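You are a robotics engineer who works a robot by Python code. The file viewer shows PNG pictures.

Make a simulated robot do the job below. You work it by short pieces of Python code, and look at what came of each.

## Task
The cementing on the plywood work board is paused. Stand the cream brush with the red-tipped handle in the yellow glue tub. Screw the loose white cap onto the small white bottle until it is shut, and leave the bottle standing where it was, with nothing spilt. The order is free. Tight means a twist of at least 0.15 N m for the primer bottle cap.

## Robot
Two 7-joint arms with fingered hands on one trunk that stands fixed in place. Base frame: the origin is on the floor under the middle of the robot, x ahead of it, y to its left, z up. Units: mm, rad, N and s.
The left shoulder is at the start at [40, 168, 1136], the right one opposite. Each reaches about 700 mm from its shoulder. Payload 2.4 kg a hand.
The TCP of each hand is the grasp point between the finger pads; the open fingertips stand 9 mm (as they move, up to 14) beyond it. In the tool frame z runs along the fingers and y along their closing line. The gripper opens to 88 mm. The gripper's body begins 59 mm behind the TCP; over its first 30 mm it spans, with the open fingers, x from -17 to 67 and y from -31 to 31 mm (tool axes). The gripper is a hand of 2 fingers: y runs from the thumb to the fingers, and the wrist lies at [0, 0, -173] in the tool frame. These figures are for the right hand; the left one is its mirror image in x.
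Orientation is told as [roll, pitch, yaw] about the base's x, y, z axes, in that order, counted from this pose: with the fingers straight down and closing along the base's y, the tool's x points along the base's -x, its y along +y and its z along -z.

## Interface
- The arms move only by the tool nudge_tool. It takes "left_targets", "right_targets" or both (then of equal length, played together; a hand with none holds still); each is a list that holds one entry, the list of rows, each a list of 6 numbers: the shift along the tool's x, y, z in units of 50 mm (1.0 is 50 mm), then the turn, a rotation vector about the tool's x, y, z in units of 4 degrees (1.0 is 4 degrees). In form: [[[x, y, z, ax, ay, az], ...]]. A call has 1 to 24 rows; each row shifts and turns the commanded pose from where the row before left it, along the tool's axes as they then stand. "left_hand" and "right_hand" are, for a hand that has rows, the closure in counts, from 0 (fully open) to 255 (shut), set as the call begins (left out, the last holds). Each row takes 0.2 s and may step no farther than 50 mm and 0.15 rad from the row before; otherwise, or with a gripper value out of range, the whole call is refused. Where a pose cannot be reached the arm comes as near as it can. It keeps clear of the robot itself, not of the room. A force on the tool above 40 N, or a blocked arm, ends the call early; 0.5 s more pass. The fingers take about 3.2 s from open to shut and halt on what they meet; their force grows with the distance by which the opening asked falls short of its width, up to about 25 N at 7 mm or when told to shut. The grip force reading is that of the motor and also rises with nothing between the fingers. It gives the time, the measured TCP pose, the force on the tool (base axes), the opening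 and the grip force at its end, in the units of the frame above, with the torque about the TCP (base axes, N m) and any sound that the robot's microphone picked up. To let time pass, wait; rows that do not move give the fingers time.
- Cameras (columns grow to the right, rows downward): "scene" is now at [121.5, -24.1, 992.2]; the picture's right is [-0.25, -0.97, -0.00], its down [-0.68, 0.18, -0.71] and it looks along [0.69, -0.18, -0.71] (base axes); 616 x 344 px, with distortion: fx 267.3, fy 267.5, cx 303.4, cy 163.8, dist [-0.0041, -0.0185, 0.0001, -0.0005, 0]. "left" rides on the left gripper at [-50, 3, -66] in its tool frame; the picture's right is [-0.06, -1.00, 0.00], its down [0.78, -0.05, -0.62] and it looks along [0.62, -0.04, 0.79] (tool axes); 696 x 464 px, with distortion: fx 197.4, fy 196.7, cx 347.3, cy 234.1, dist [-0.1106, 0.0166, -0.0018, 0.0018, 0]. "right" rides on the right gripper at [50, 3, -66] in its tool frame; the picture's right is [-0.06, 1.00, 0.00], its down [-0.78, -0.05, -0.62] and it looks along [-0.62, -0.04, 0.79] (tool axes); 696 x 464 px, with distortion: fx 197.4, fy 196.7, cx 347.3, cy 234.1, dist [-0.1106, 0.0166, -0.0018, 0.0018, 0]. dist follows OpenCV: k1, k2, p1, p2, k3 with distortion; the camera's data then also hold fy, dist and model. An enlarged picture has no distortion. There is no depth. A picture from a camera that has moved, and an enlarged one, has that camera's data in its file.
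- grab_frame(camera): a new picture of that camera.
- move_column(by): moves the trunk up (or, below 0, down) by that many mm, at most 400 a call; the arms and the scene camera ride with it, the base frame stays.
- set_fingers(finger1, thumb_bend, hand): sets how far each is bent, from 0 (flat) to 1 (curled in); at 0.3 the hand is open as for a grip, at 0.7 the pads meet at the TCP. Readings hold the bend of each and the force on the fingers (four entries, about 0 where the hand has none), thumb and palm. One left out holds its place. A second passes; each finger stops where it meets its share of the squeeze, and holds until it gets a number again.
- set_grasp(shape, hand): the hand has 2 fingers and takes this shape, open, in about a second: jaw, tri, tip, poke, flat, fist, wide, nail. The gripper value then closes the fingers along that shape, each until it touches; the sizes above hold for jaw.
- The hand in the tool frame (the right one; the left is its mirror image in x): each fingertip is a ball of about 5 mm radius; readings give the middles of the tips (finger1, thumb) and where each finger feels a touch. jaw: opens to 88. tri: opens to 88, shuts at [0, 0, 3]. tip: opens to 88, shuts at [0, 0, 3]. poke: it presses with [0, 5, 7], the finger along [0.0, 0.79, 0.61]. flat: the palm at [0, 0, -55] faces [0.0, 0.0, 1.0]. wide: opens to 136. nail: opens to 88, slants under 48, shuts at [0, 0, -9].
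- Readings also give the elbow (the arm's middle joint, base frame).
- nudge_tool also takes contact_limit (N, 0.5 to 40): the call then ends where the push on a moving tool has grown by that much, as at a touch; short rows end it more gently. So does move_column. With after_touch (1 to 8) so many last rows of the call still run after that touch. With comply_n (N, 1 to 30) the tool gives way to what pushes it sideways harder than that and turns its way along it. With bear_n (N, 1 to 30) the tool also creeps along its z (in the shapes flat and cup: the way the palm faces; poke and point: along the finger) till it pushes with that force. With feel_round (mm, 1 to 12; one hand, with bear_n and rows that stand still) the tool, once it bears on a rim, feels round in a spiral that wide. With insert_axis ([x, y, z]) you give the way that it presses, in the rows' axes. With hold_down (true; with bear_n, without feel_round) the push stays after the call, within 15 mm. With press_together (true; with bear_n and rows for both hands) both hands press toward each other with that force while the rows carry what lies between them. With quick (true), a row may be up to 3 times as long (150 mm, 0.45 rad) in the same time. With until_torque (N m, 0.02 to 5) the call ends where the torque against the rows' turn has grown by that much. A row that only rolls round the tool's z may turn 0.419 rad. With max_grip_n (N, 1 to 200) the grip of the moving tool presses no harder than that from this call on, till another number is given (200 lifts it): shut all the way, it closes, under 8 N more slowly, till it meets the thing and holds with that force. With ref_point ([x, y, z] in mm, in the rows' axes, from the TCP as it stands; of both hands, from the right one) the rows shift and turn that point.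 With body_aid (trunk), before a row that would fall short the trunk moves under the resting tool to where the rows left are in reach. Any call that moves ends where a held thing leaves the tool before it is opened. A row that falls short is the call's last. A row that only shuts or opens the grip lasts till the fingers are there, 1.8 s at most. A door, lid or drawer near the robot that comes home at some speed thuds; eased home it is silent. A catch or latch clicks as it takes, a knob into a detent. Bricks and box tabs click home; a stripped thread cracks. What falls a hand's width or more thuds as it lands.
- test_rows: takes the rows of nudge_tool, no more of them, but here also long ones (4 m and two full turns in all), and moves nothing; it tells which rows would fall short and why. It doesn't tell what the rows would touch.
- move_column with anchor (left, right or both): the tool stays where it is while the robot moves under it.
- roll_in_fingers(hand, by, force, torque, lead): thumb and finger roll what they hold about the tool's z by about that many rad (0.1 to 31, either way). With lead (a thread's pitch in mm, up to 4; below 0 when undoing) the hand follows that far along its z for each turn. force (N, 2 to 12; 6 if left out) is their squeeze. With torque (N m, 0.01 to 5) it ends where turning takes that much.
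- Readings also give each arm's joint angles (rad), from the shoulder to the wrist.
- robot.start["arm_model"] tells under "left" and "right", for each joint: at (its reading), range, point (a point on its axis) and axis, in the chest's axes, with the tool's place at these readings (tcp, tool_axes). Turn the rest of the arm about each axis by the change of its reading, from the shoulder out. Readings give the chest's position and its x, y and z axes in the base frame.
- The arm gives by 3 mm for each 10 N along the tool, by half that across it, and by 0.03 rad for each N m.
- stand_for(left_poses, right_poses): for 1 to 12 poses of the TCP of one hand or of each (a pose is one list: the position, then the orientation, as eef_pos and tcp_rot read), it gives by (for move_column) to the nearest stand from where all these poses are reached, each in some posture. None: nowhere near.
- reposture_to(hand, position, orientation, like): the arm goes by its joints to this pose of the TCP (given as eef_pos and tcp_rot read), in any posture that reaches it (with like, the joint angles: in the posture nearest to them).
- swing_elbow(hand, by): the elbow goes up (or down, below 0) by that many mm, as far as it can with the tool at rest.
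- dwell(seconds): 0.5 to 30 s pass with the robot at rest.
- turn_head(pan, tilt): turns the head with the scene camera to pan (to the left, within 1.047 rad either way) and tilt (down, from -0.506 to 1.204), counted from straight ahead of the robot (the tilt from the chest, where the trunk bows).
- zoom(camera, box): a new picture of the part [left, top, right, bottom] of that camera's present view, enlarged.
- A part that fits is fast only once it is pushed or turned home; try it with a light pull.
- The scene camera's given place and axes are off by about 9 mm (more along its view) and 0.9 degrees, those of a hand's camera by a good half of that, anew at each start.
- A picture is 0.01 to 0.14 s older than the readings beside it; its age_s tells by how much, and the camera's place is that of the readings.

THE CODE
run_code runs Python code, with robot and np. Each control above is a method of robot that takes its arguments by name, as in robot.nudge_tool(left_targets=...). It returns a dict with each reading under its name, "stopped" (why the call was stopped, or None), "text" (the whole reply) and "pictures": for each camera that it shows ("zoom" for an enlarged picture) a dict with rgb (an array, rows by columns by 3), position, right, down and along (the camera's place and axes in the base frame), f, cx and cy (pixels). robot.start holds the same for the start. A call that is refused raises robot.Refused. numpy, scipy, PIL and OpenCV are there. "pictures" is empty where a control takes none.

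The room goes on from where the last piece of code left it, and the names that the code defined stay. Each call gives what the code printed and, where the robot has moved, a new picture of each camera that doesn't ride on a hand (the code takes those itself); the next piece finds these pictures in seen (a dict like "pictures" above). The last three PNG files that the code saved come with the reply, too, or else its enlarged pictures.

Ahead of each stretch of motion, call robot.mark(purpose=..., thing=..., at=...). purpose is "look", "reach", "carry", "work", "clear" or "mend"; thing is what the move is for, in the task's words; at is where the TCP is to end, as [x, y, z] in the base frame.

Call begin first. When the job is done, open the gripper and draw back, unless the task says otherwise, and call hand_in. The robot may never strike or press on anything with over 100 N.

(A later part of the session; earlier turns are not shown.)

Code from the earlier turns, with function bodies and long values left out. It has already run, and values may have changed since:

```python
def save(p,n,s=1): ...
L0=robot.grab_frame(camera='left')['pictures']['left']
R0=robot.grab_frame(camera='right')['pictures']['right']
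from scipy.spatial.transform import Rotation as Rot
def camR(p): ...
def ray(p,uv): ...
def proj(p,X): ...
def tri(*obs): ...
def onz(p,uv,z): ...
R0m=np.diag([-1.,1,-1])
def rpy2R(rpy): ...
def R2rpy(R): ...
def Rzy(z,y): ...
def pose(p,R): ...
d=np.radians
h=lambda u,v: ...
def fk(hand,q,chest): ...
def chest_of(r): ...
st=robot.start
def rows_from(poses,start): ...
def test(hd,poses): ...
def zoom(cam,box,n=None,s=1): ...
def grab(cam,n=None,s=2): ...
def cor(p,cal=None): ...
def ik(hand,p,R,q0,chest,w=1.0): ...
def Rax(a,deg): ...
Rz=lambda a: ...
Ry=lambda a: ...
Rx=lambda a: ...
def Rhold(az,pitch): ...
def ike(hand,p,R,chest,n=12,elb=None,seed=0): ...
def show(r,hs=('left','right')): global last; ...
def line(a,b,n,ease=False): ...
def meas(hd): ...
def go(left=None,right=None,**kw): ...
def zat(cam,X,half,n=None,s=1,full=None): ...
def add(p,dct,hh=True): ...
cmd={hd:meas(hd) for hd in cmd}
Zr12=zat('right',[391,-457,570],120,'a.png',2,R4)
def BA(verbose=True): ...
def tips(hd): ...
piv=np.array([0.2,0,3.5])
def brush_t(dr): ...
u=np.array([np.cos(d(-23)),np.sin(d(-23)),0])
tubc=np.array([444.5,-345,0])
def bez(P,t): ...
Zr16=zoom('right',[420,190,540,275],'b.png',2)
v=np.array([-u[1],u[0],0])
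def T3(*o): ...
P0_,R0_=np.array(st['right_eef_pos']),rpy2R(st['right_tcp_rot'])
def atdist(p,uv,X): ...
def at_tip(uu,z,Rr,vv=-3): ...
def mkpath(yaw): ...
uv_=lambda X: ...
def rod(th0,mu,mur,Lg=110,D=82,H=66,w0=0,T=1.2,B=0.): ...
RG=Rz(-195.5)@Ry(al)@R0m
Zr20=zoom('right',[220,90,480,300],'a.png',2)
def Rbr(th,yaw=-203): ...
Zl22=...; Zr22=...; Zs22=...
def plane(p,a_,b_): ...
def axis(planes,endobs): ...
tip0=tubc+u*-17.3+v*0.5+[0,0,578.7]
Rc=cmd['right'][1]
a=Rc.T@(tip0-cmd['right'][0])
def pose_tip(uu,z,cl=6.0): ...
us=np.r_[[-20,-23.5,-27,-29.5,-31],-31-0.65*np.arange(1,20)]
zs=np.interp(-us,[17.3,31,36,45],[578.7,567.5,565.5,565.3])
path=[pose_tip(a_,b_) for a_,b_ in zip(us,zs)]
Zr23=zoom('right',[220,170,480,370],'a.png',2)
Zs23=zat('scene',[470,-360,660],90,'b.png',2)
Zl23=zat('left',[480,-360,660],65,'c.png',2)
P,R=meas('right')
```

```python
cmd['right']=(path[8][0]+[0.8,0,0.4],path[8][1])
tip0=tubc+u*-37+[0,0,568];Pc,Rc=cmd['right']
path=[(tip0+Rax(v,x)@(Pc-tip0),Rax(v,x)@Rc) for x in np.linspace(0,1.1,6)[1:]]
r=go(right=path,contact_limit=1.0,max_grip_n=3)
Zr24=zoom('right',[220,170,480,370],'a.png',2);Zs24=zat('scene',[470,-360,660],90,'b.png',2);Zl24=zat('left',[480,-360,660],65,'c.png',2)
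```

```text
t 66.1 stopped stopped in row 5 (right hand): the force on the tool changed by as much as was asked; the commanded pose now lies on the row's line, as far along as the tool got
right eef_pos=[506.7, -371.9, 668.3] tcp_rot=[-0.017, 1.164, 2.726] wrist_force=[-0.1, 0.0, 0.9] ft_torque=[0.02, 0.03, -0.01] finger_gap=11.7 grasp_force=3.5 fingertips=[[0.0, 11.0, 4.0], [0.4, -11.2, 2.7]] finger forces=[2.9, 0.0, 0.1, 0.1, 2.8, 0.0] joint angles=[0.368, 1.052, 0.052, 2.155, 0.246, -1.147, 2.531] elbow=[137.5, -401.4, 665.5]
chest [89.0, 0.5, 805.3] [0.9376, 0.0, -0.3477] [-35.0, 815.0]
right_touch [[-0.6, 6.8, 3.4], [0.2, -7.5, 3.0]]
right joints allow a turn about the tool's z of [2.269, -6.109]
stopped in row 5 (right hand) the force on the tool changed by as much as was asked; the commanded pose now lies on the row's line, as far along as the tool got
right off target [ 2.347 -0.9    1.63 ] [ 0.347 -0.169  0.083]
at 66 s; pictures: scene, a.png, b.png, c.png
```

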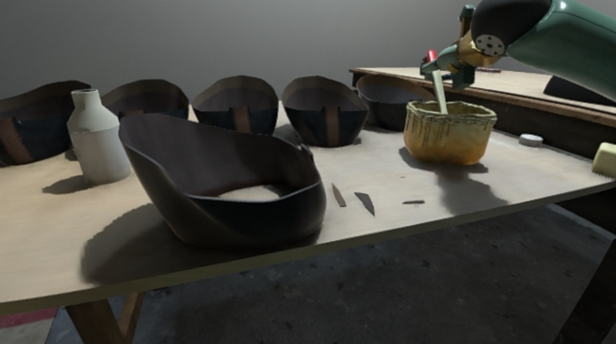

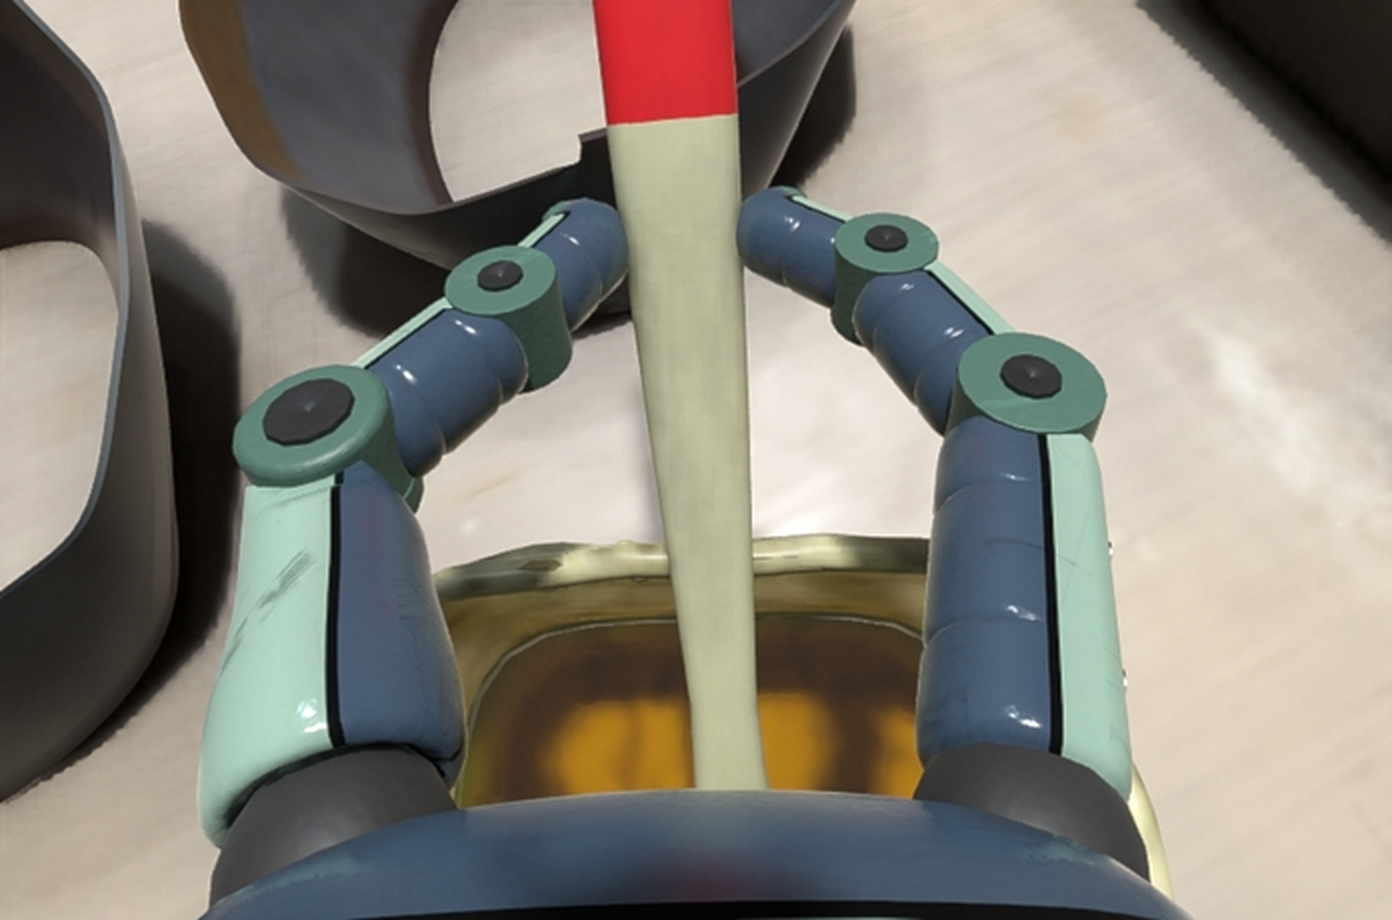

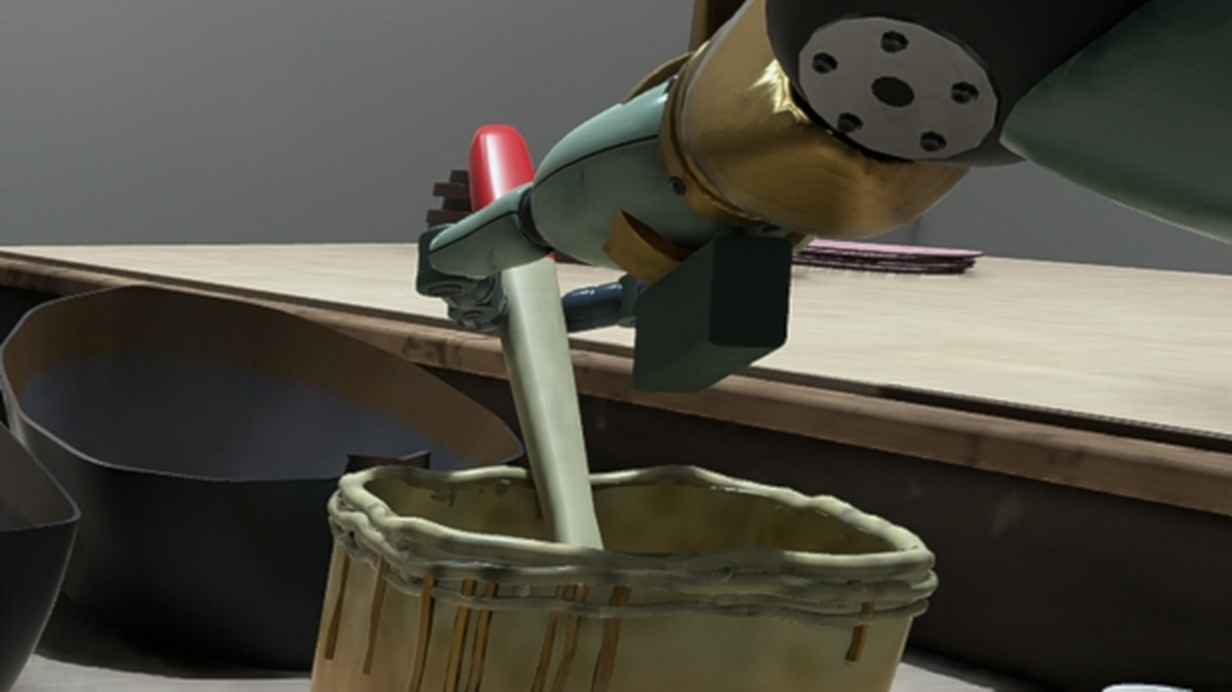

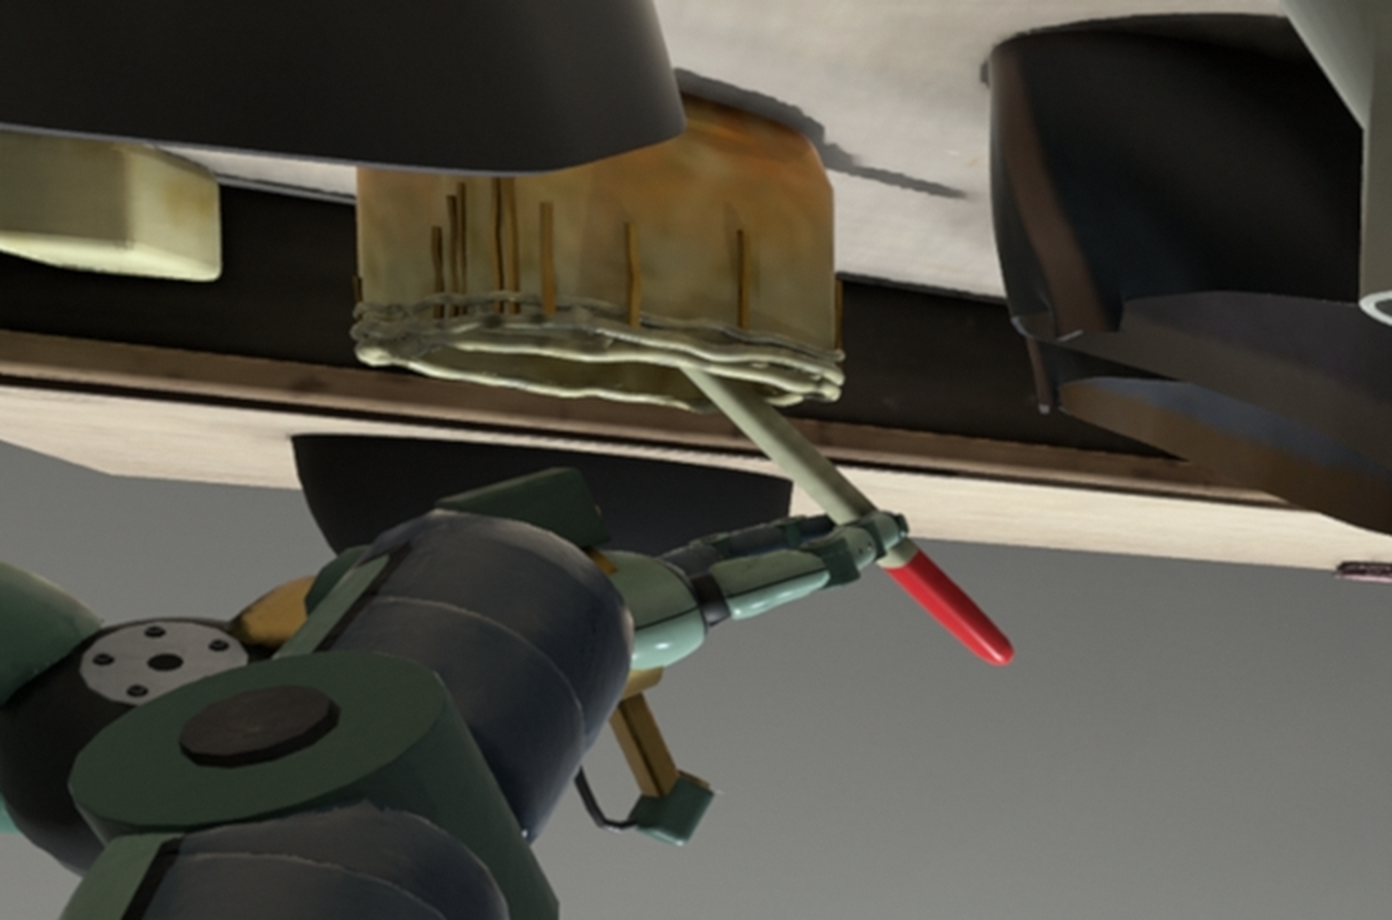

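```python
E_,dr_=axis([plane(Zl24,(729,392),(1008,661)),plane(Zs24,(558,470),(497,138)),plane(Zr24,(673,120),(719,660))],(Zl24,(1008,661)))
cmd['right']=path[3]
robot.mark(purpose='clear',thing='cream brush',at=cmd['right'][0].tolist())
r=go(right=[cmd['right']]*4,right_hand=150)
Zr25=zoom('right',[220,170,480,370],'a.png',2);Zs25=zat('scene',[470,-360,660],90,'b.png',2);Zl25=zat('left',[480,-360,660],65,'c.png',2)
```

```text
end [120.084  -0.497 709.057] tip [-38.635  -2.891 571.57 ] th 40.900064792534714 side 0.6532854439202136 axis over rim corner 5.809525732127824
t 67.9 stopped None
right eef_pos=[506.4, -372.4, 668.4] tcp_rot=[-0.018, 1.161, 2.726] wrist_force=[-0.3, 0.4, -0.3] ft_torque=[-0.03, 0.0, 0.01] finger_gap=36.4 grasp_force=0.0 fingertips=[[0.2, 23.9, 3.1], [-0.2, -23.6, 3.5]] finger forces=[0.1, 0.0, 0.1, 0.0, 0.0, 0.0] joint angles=[0.365, 1.054, 0.056, 2.155, 0.248, -1.145, 2.531] elbow=[136.8, -402.4, 666.1]
chest [89.1, 0.4, 805.3] [0.9376, 0.0, -0.3478] [-35.0, 815.0]
left_mean force [0.06, 0.03, -0.07]
right_mean force [-0.01, 0.16, 0.12]
right joints allow a turn about the tool's z of [2.269, -6.109]
right off target [ 2.397 -1.549  1.338] [0.523 0.182 0.136]
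at 68 s; pictures: scene, a.png, b.png, c.png
```

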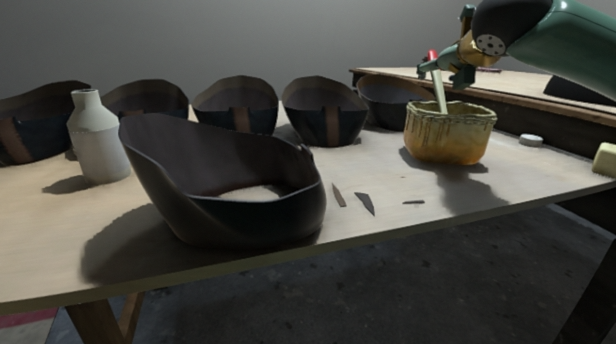

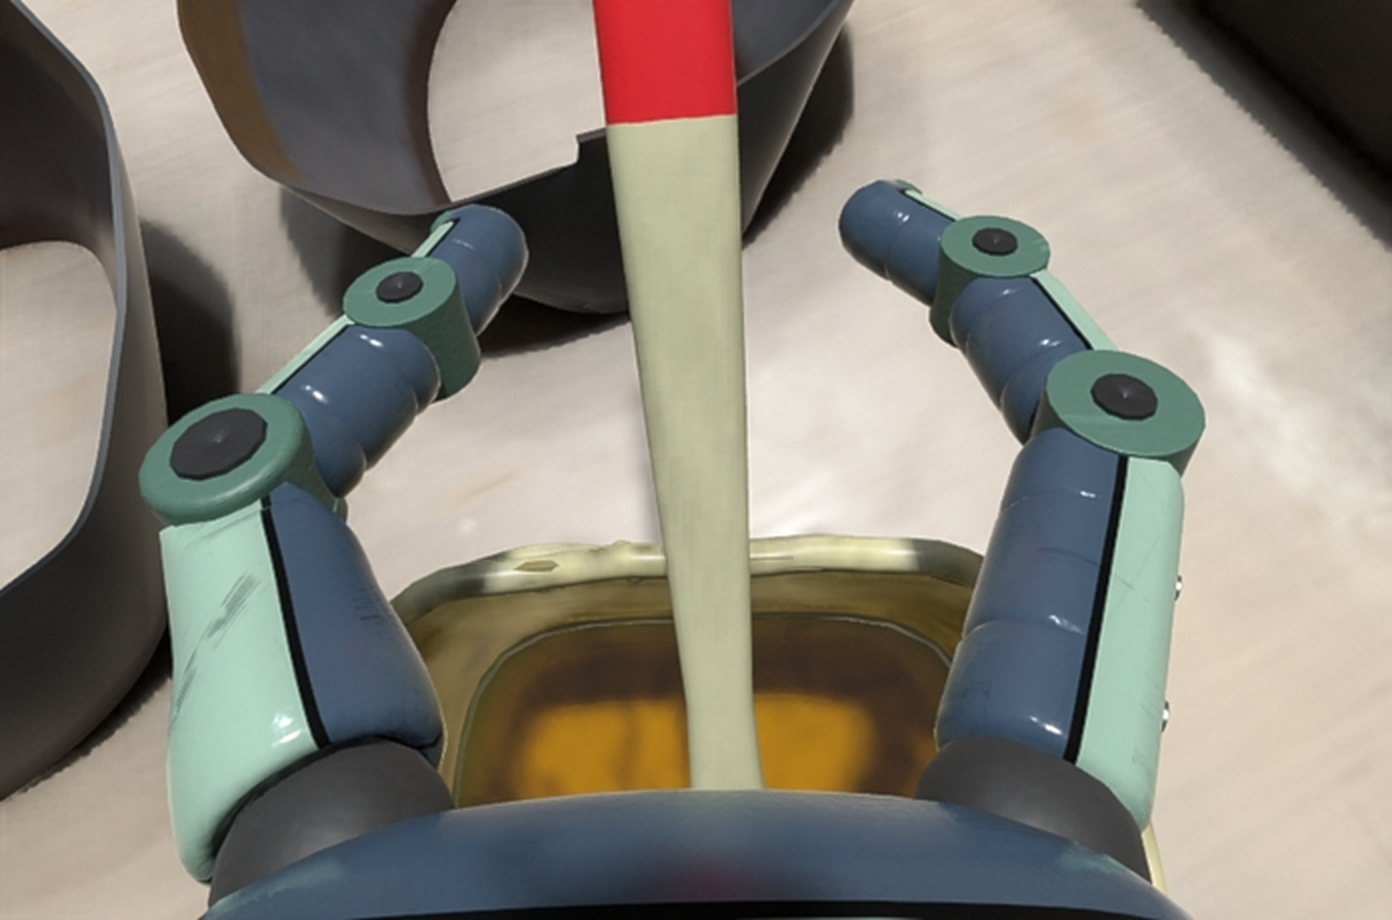

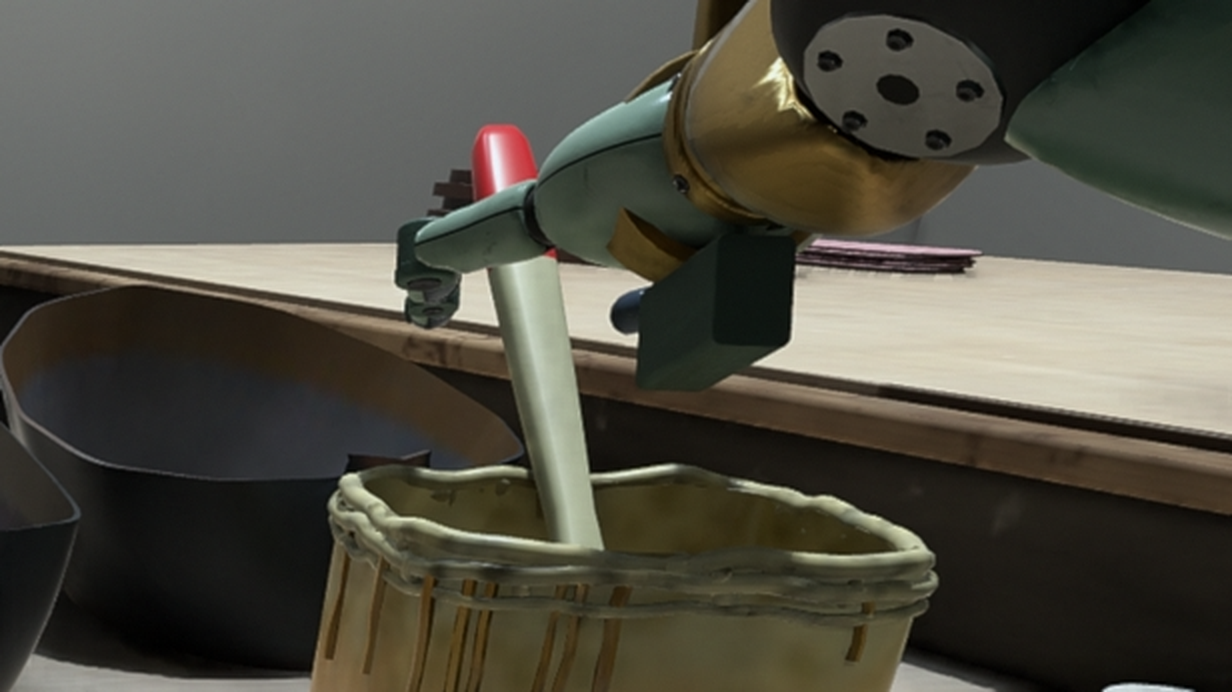

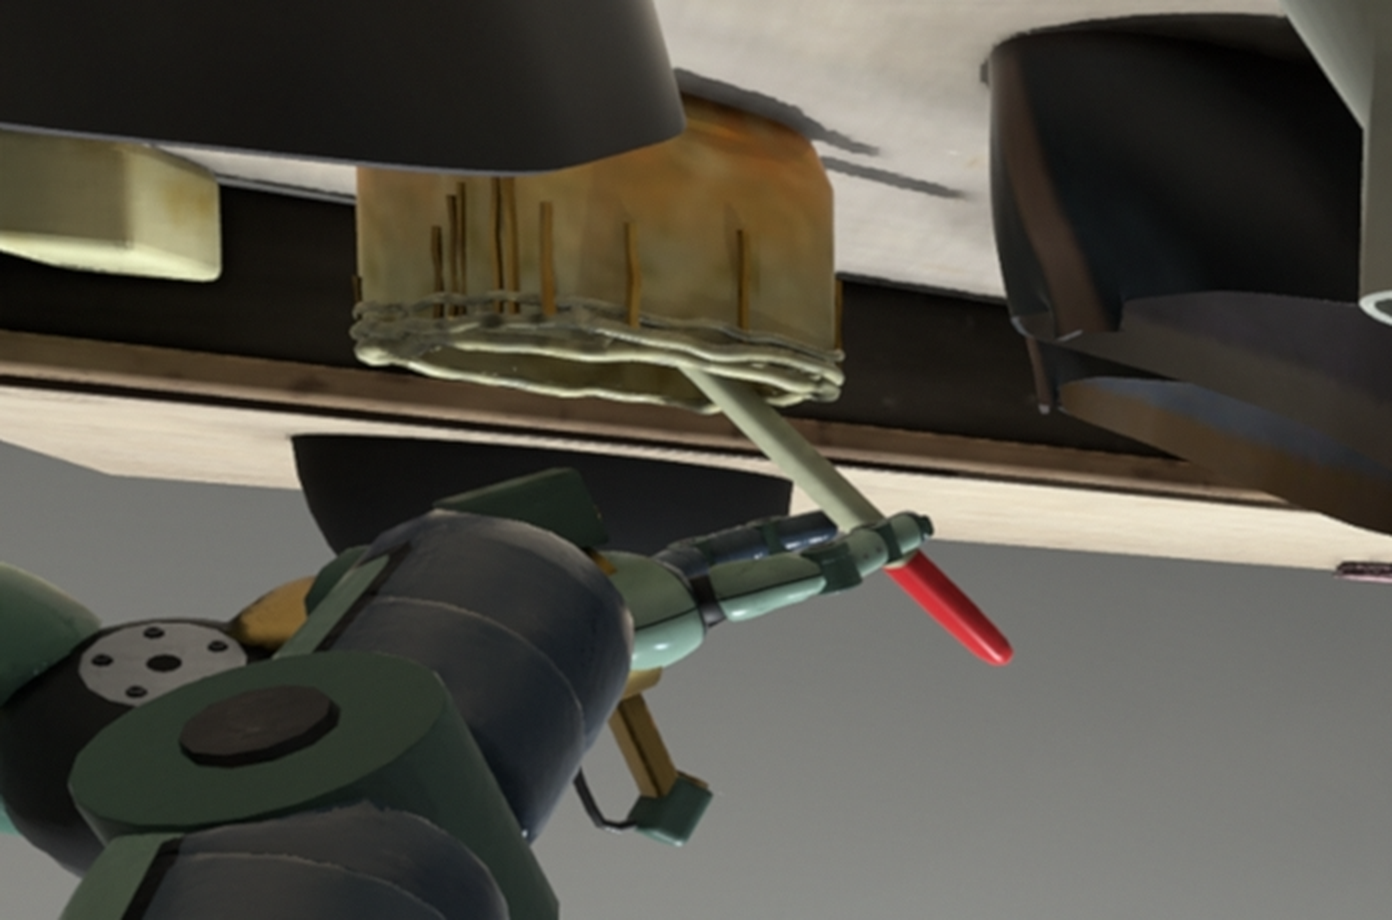

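```python
# right camera in the tool frame, from the fit
def camtool(p,hd='right'):
    sx=1 if hd=='right' else -1
    q=dict(p);q['position']=np.array([50*sx,3,-66.])
    M=R0_.T@camR(R0) if hd=='right' else rpy2R(st['left_tcp_rot']).T@camR(L0)
    q['right'],q['down'],q['along']=M.T
    return cor(q)
def onx(p,uv,x):
    o,dd=ray(p,h(*uv));return o+dd*(x-o[0])/dd[0]
ct=camtool(Zr12)
print([onx(ct,uv,x).round(1) for uv,x in[((519,575),0),((934,550),0),((404,621),7),((1088,566),7),((162,813),8.5),((1271,757),8),((334,645),6.5),((1157,575),6.5),((62,860),8),((1371,790),7.5)]])
print([onx(camtool(Zr20),uv,x).round(1) for uv,x in[((535,606),0),((833,590),0)]])
# camera outline from the side view at the second pick
Pq,Rq=np.array([588.3,-394.2,626.8]),RG
for uv in[(897,843),(931,850),(946,897),(905,916)]: pass
Pq,Rq=meas('right')
for uv in[(714,793),(678,843),(636,822),(680,778),(600,520),(578,470),(440,507)]:
    o,dd=ray(cor(Zl25),h(*uv));o=Rq.T@(o-Pq);dd=Rq.T@dd
    print(uv,[(o+dd*(y-o[1])/dd[1]).round(1) for y in(-8,8)])
```

```text
[array([  0. , -19.2,   3. ]), array([ 0. , 18.9,  2.9]), array([  7. , -24.3, -12.2]), array([  7. ,  28.3, -10.5]), array([  8.5, -34.1, -32.3]), array([  8. ,  33.2, -32. ]), array([  6.5, -29.4, -14. ]), array([  6.5,  33.3, -11.5]), array([  8. , -39.2, -35.2]), array([  7.5,  38. , -34.5])]
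[array([  0. , -18.3,   3. ]), array([ 0. , 18.4,  2.5])]
(714, 793) [array([ 55.9,  -8. , -75.7]), array([ 60.8,   8. , -68.7])]
(678, 843) [array([ 64.9,  -8. , -90.5]), array([ 70.,   8., -84.])]
(636, 822) [array([ 54.3,  -8. , -98. ]), array([ 59.1,   8. , -91.7])]
(680, 778) [array([ 47.8,  -8. , -82.3]), array([ 52.5,   8. , -75.5])]
(600, 520) [array([-26. ,  -8. , -71.5]), array([-23.5,   8. , -64.4])]
(578, 470) [array([-39.9,  -8. , -71.1]), array([-37.8,   8. , -64. ])]
(440, 507) [array([ -40.6,   -8. , -105.5]), array([-38.6,   8. , -99.4])]
at 68 s; pictures: none, as the robot has not moved
```

```python
RC=Rz(-90)@Ry(-8)@R0m
capc=np.array([438.5,-538.0,568.0])
pgC=capc-RC@np.array([0.1,-0.2,3.2]);off=np.array([1.8,-0.9,1.2])
p0,Ra=cmd['right'];pre=pgC+[0,7,28]-off
rv=Rot.from_matrix(RC@Ra.T).as_rotvec();print(np.degrees(np.linalg.norm(rv)))
n=24;path=[]
for t in np.linspace(0,1,n+1)[1:]:
    s=np.clip((t-0.08)/0.82,0,1);s=0.6*s+0.4*(3*s*s-2*s**3)
    path.append((bez([p0,p0-Ra[:,2]*55+[0,0,15],[415,-400,740],[436,-515,690],pre+[0,6,30],pre],t),Rot.from_rotvec(rv*s).as_matrix()@Ra))
HP=np.array([[0,s*y,z] for s in(1,-1) for y,z in((28,3),(36,-12),(40,-32),(28,-60))]+[[55,0,-60],[67,0,-80],[-42,0,-70],[-42,0,-103],[-17,0,-59],[17,0,-59]],float)
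b0,b1=tubc+u*-38+[0,0,571],tubc+u*120+[0,0,709]
def clear(p,R):
    X=p+HP@R.T;t=np.clip((X-b0)@(b1-b0)/210**2,0,1);db=np.linalg.norm(X-(b0+t[:,None]*(b1-b0)),axis=1).min()
    q=np.c_[np.abs((X-tubc)@u+3)-48,np.abs((X-tubc)@v)-54,X[:,2]-634];dt=np.linalg.norm(np.maximum(q,0),axis=1).min()
    de=min(np.hypot(np.maximum(X[:,1]+549,0),np.maximum(np.maximum(X[:,2]-631,620-X[:,2]),0)).min(),np.hypot(np.maximum(X[:,1]+570,0),np.maximum(X[:,2]-640,0)).min())
    return round(db),round(dt),round(de)
for p,R_ in path+[(pgC,RC)]: print(p.round(),clear(p,R_))
print(np.linalg.norm(np.array(rows_from(path,cmd['right']))[:,3:],axis=1).max()*d(4))
print(test('right',path[1::2]+[(pgC-off,RC)]))
```

```text
128.02330699005566
[ 494. -368.  675.] (30, 29, 160)
[ 485. -367.  682.] (35, 37, 163)
[ 477. -369.  688.] (40, 46, 163)
[ 469. -373.  694.] (45, 55, 162)
[ 461. -378.  699.] (50, 59, 159)
[ 455. -386.  702.] (56, 61, 155)
[ 450. -395.  704.] (61, 62, 149)
[ 445. -405.  705.] (67, 61, 142)
[ 441. -416.  704.] (74, 60, 134)
[ 439. -427.  702.] (82, 57, 125)
[ 437. -439.  699.] (91, 56, 115)
[ 435. -451.  694.] (100, 58, 105)
[ 434. -462.  689.] (111, 63, 94)
[ 434. -474.  682.] (121, 70, 82)
[ 434. -484.  674.] (121, 79, 70)
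[ 434. -494.  666.] (119, 88, 59)
[ 435. -502.  657.] (117, 96, 48)
[ 435. -509.  648.] (115, 88, 38)
[ 436. -515.  639.] (112, 81, 30)
[ 436. -520.  630.] (109, 74, 26)
[ 437. -524.  621.] (107, 69, 24)
[ 437. -527.  612.] (105, 66, 24)
[ 437. -528.  605.] (105, 62, 23)
[ 437. -530.  598.] (105, 59, 23)
[ 439. -538.  571.] (108, 55, 3)
0.13613943259663233
every row is in reach
right fingertips at the last pose, as now bent (base frame): [[462.0, -537.0, 565.0], [414.0, -537.0, 566.0]]
at 68 s; pictures: scene
```

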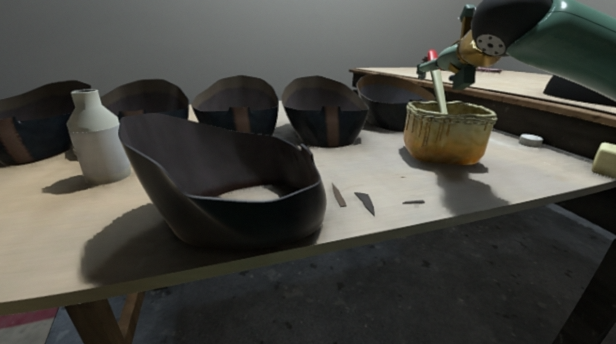

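```python
RC=Rz(-90)@Ry(-10)@R0m
pgC=capc-RC@np.array([0.1,-0.2,3.2]);pre=pgC+[0,5,22]-off
rv=Rot.from_matrix(RC@Ra.T).as_rotvec();path=[]
for t in np.linspace(0,1,n+1)[1:]:
    s=np.clip((t-0.08)/0.82,0,1);s=0.6*s+0.4*(3*s*s-2*s**3)
    path.append((bez([p0,p0-Ra[:,2]*55+[0,0,15],[415,-400,740],[436,-515,690],pre+[0,6,30],pre],t),Rot.from_rotvec(rv*s).as_matrix()@Ra))
robot.mark(purpose='reach',thing='loose white cap',at=pgC.tolist())
r=go(right=path,right_hand=125,max_grip_n=15)
print(tips('right'))
Zr26=zoom('right',[240,130,460,310],'a.png',2);Zs26=zat('scene',[438,-535,605],75,'b.png',2);Zl26=zat('left',[480,-360,660],65,'c.png',2)
```

```text
t 73.7 stopped None
right eef_pos=[438.2, -532.3, 590.8] tcp_rot=[0.0, -0.166, -1.573] wrist_force=[-0.3, -0.1, -0.1] ft_torque=[0.02, 0.0, 0.0] finger_gap=44.7 grasp_force=0.1 fingertips=[[-0.2, 26.8, 4.5], [0.5, -28.1, 3.1]] finger forces=[0.0, 0.0, 0.0, 0.0, 0.0, 0.0] joint angles=[-0.667, 1.943, 0.541, 1.103, 1.82, -1.183, -0.208] elbow=[212.3, -414.2, 838.3]
chest [89.4, 0.1, 805.3] [0.9374, 0.0001, -0.3481] [-35.0, 815.0]
right joints allow a turn about the tool's z of [3.316, -2.793]
right off target [ 1.3   -0.657 -1.169] [ 0.489 -0.001 -0.126]
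[[ 464.998 -533.3    586.395]
 [ 410.1   -532.257  587.66 ]]
at 74 s; pictures: scene, a.png, b.png, c.png
```

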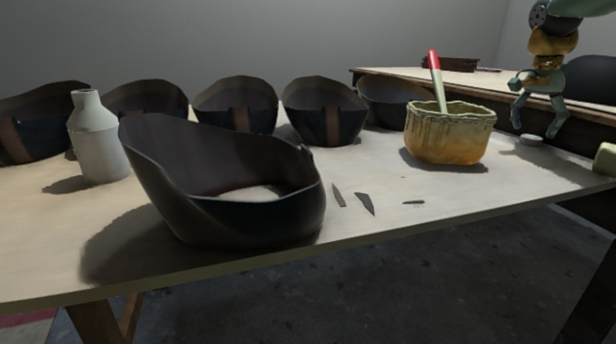

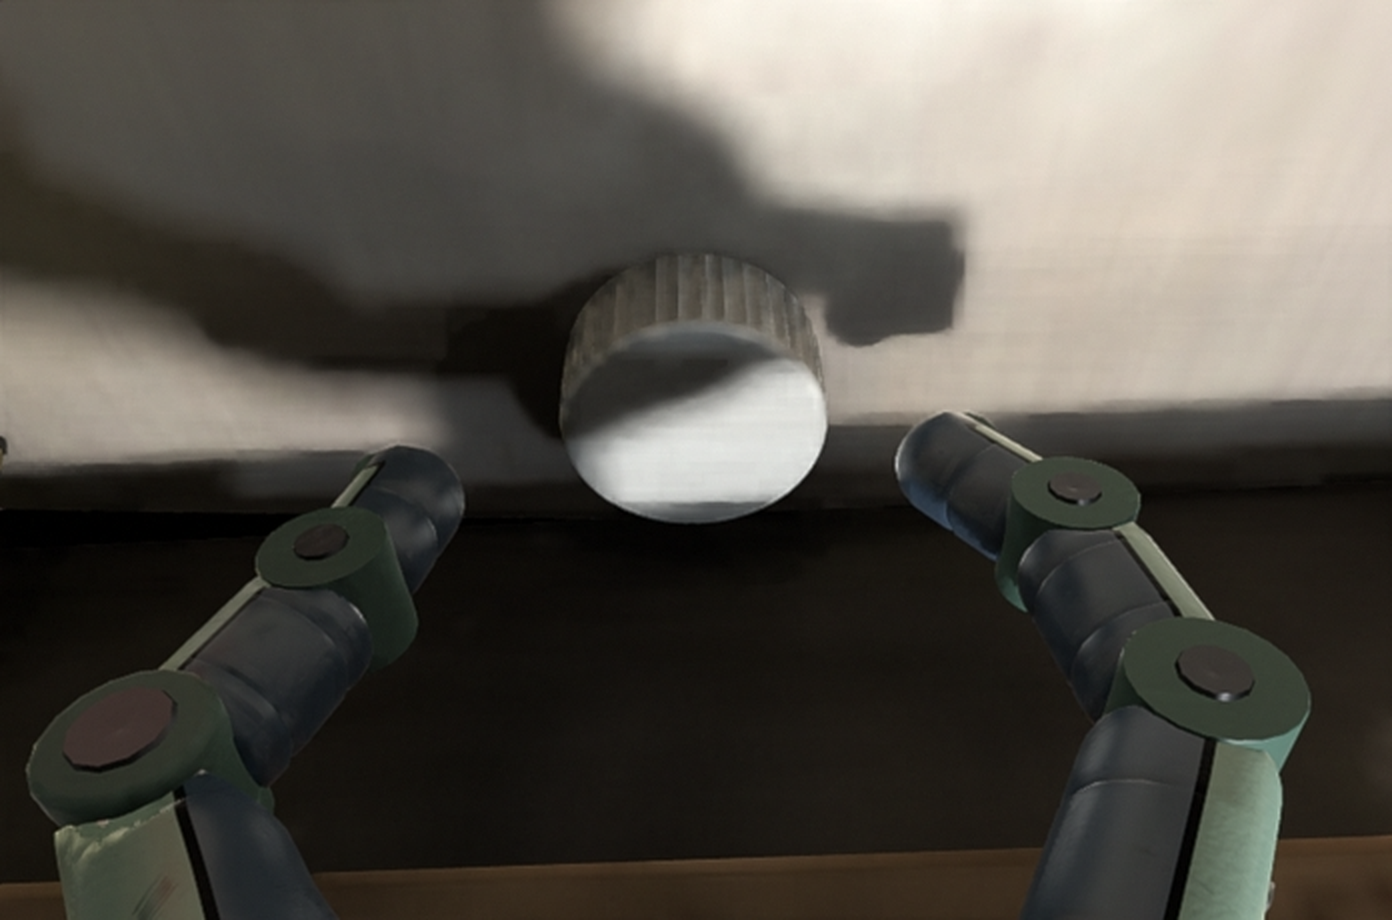

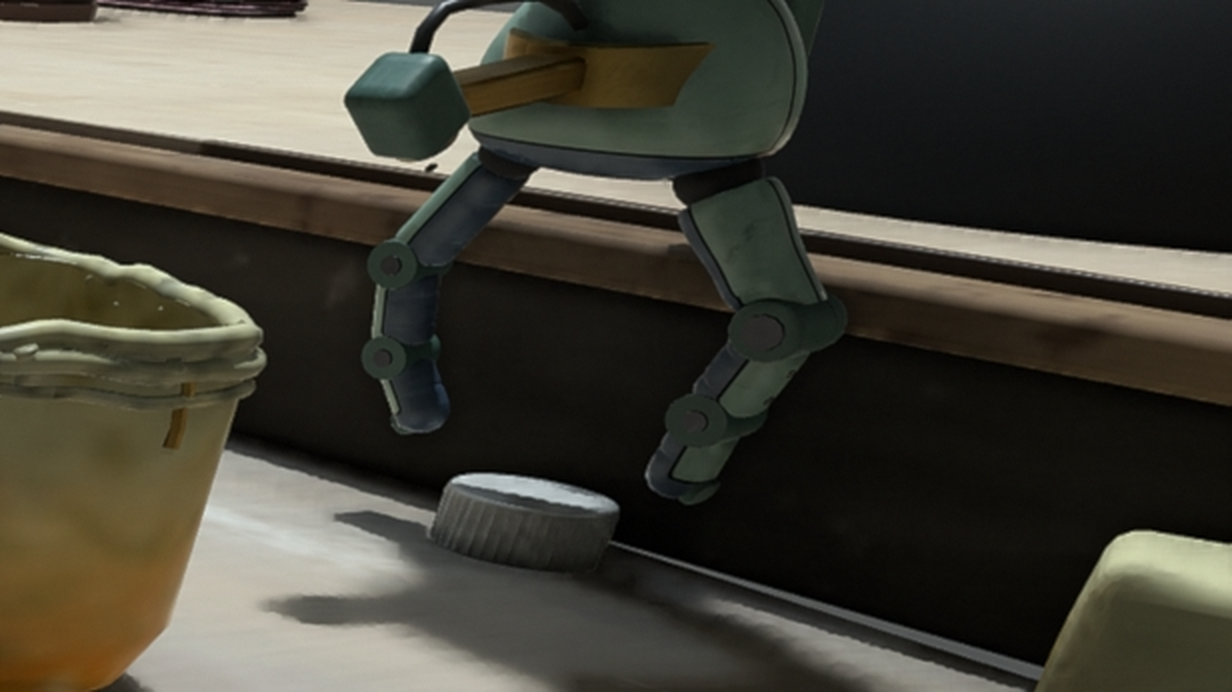

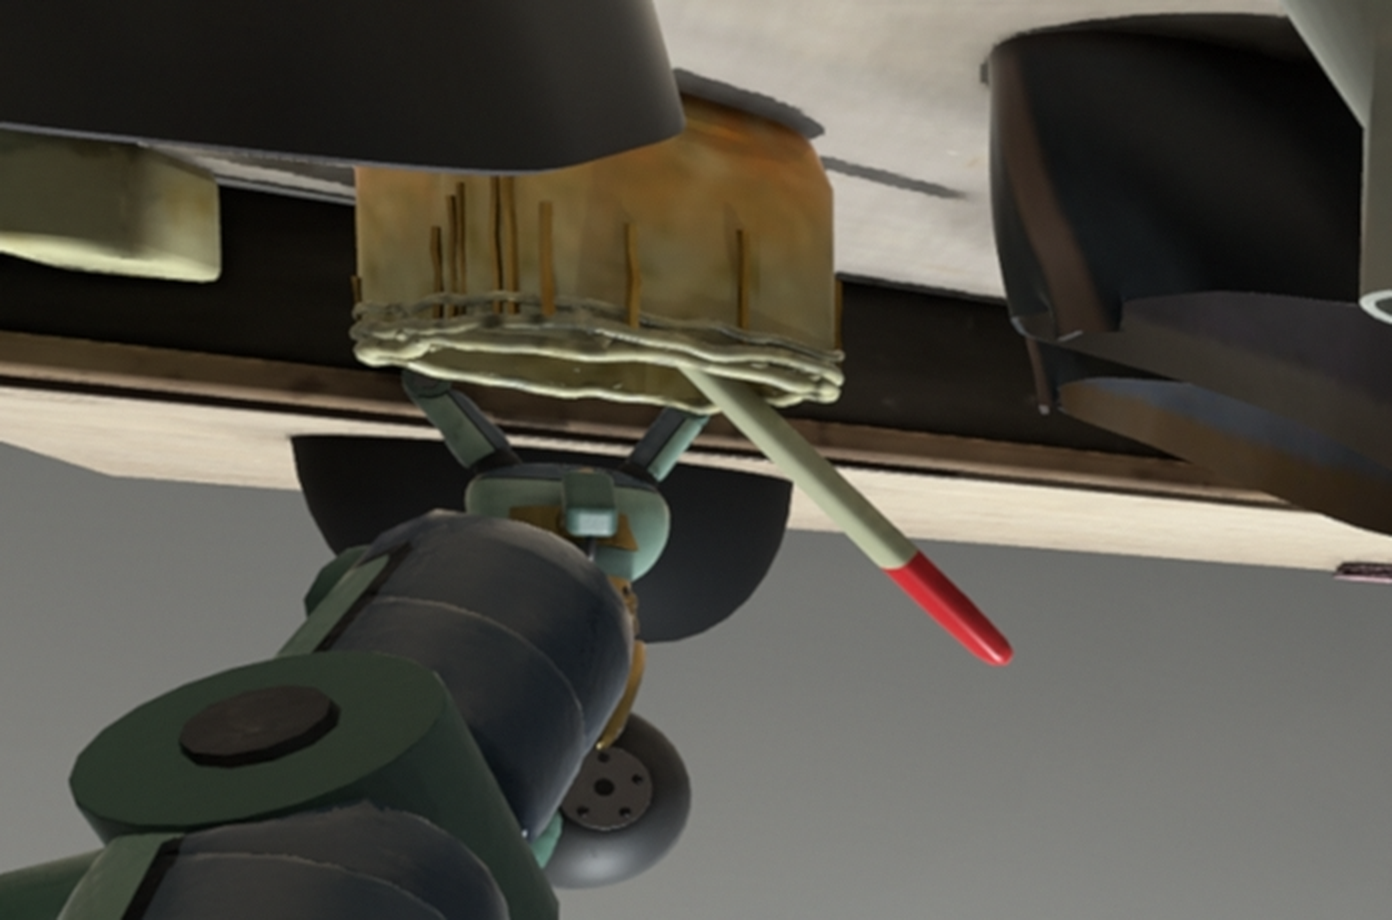

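```python
def circ(X):
    X=np.array(X)[:,:2];A=np.c_[2*X,np.ones(len(X))];s=np.linalg.lstsq(A,(X**2).sum(1),rcond=None)[0];return s[:2],np.sqrt(s[2]+s[:2]@s[:2])
def incam(p,hd='right'):
    q=camtool(p,hd);P,R=meas(hd);q=dict(q)
    q['position']=P+R@q['position']
    for k in('right','down','along'):q[k]=R@q[k]
    return q
c26=incam(Zr26)
top=[(561,425),(827,416),(697,523),(690,320),(600,494),(790,492)]
for z in(572,573.3,574.5):
    print(z,circ([onz(c26,h(*uv),z) for uv in top]),circ([onz(cor(Zr16),h(*uv),z) for uv in[(346,470),(537,492),(430,391),(452,571)]]))
print('bottom front',onz(c26,h(690,253),560.8))
f1=tri((c26,h(945,465)),(cor(Zs26),h(423,407)));th_=tri((c26,h(414,496)),(cor(Zs26),h(674,473)));cc=tri((c26,h(694,427)),(cor(Zs26),h(532,497)))
print(f1,th_,cc,(f1[0]+th_[0])/2,tips('right').mean(0),sep='\n')
```

```text
572 (array([ 439.764, -540.231]), np.float64(15.815517202207252)) (array([ 438.869, -539.066]), np.float64(15.406321390476117))
573.3 (array([ 439.815, -539.078]), np.float64(15.57190727689088)) (array([ 438.905, -538.316]), np.float64(15.343883656564898))
574.5 (array([ 439.862, -538.015]), np.float64(15.347036576583594)) (array([ 438.939, -537.625]), np.float64(15.286248825254438))
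bottom front [ 440.625 -523.141  560.8  ]
(array([ 465.186, -533.169,  587.53 ]), array([0.11, 0.11]))
(array([ 410.837, -532.826,  587.182]), array([0.15, 0.15]))
(array([ 439.614, -539.352,  572.27 ]), array([0.191, 0.191]))
[ 438.011 -532.997  587.356]
[ 437.549 -532.779  587.027]
at 74 s; pictures: none, as the robot has not moved
```

```python
pt=cmd['right'][0]+[1.6,-5.7,-19.5]
r=go(right=line(cmd['right'],(pt,RC),5,True),contact_limit=2.5)
Zr27=zoom('right',[240,130,460,310],'a.png',2);Zs27=zat('scene',[438,-535,605],75,'b.png',2)
```

```text
t 75.2 stopped None
right eef_pos=[438.9, -536.7, 571.0] tcp_rot=[0.0, -0.166, -1.573] wrist_force=[-0.2, 0.6, 0.1] ft_torque=[0.0, -0.01, -0.02] finger_gap=44.7 grasp_force=0.1 fingertips=[[-0.2, 26.8, 4.5], [0.5, -28.1, 3.1]] finger forces=[0.1, 0.0, 0.1, 0.1, 0.0, 0.0] joint angles=[-0.768, 1.969, 0.559, 1.042, 1.874, -1.122, -0.244] elbow=[217.8, -411.7, 829.0]
chest [89.4, 0.1, 805.3] [0.9374, 0.0001, -0.3482] [-35.0, 815.0]
right joints allow a turn about the tool's z of [3.316, -2.793]
right off target [ 0.4    0.643 -1.469] [ 0.489 -0.001 -0.126]
at 75 s; pictures: scene, a.png, b.png
```

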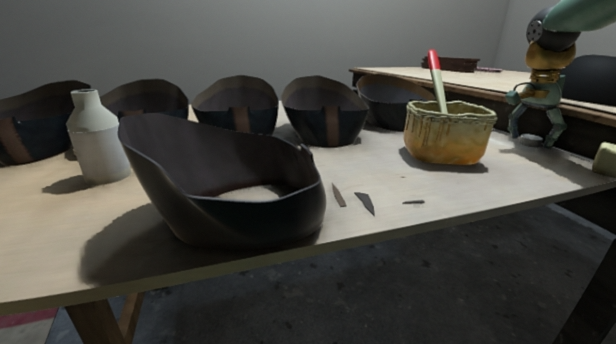

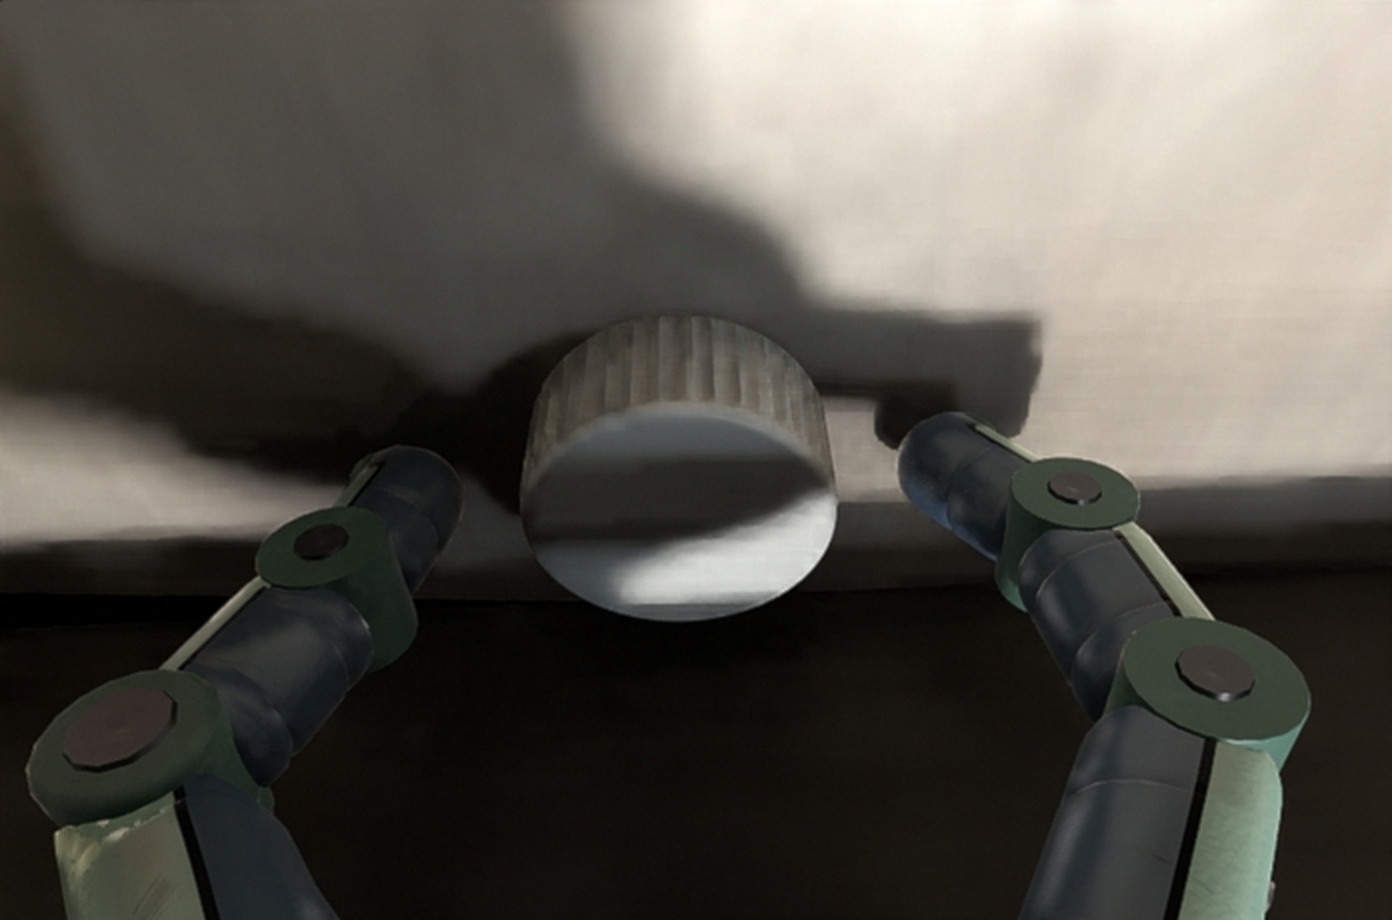

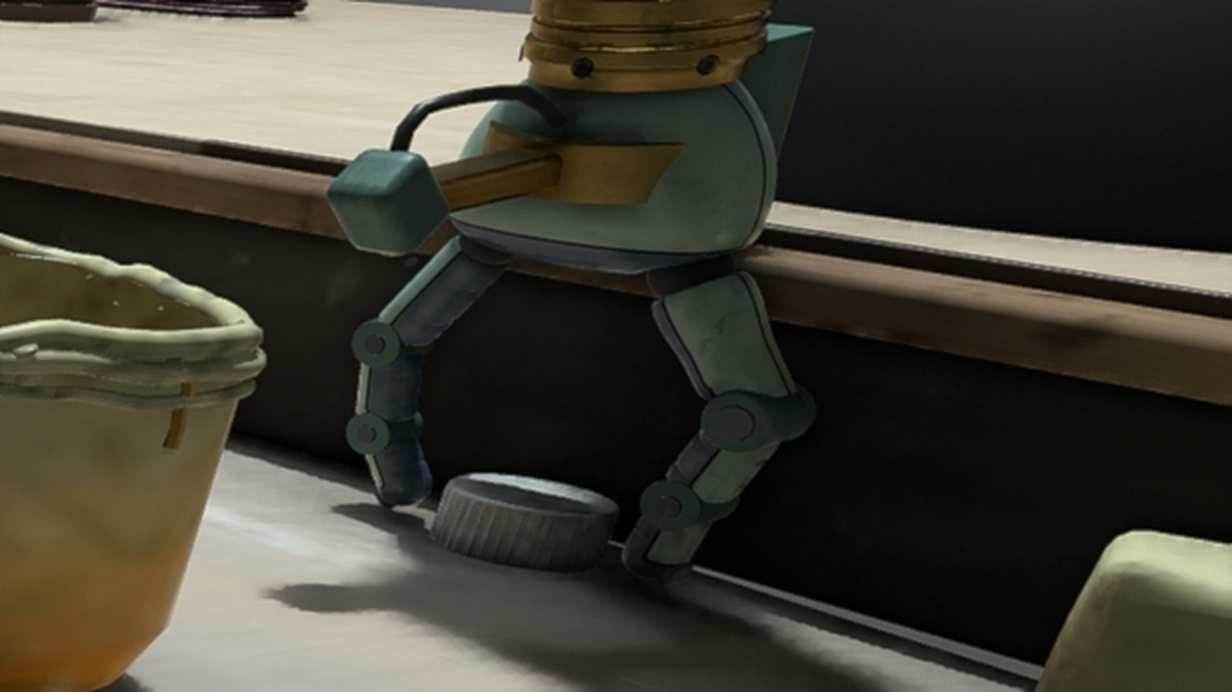

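```python
c27=incam(Zr27)
f1=tri((c27,h(945,465)),(cor(Zs27),h(404,480)));th_=tri((c27,h(414,496)),(cor(Zs27),h(650,554)));cc=tri((c27,h(679,519)),(cor(Zs27),h(532,497)))
dlt=cc[0]-(f1[0]+th_[0])/2;print(f1,th_,cc,dlt,sep='\n')
pt=cmd['right'][0]+[0,float(np.clip(dlt[1],-1,1))*0.6,0]
r=go(right=[(pt,RC)]*3,right_hand=255,max_grip_n=15)
Zr27=zoom('right',[240,130,460,310],'a.png',2);Zs27=zat('scene',[438,-535,605],75,'b.png',2)
```

```text
(array([ 465.605, -536.254,  568.927]), array([0.048, 0.048]))
(array([ 411.632, -536.904,  567.931]), array([0.036, 0.036]))
(array([ 438.801, -538.112,  572.545]), array([0.207, 0.207]))
[ 0.183 -1.533  4.116]
t 76.8 stopped None
right eef_pos=[438.8, -536.6, 571.0] tcp_rot=[0.0, -0.166, -1.573] wrist_force=[-1.0, -0.5, -0.1] ft_torque=[0.0, 0.02, -0.01] finger_gap=25.6 grasp_force=15.5 fingertips=[[0.1, 17.8, 3.1], [-0.2, -17.0, 2.9]] finger forces=[15.0, 0.1, 0.0, 0.0, 15.0, 0.0] joint angles=[-0.768, 1.969, 0.559, 1.042, 1.873, -1.122, -0.244] elbow=[217.8, -411.7, 829.0]
chest [89.4, 0.1, 805.3] [0.9374, 0.0001, -0.3482] [-35.0, 815.0]
left_mean force [0.14, 0.06, 0.07]
right_mean force [0.19, 0.26, 0.24]
right_touch [[0.3, 16.2, 2.5], [0.2, -15.1, 1.8]]
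right joints allow a turn about the tool's z of [3.316, -2.793]
right off target [ 0.3    1.343 -1.469] [ 0.489 -0.001 -0.126]
at 77 s; pictures: scene, a.png, b.png
```

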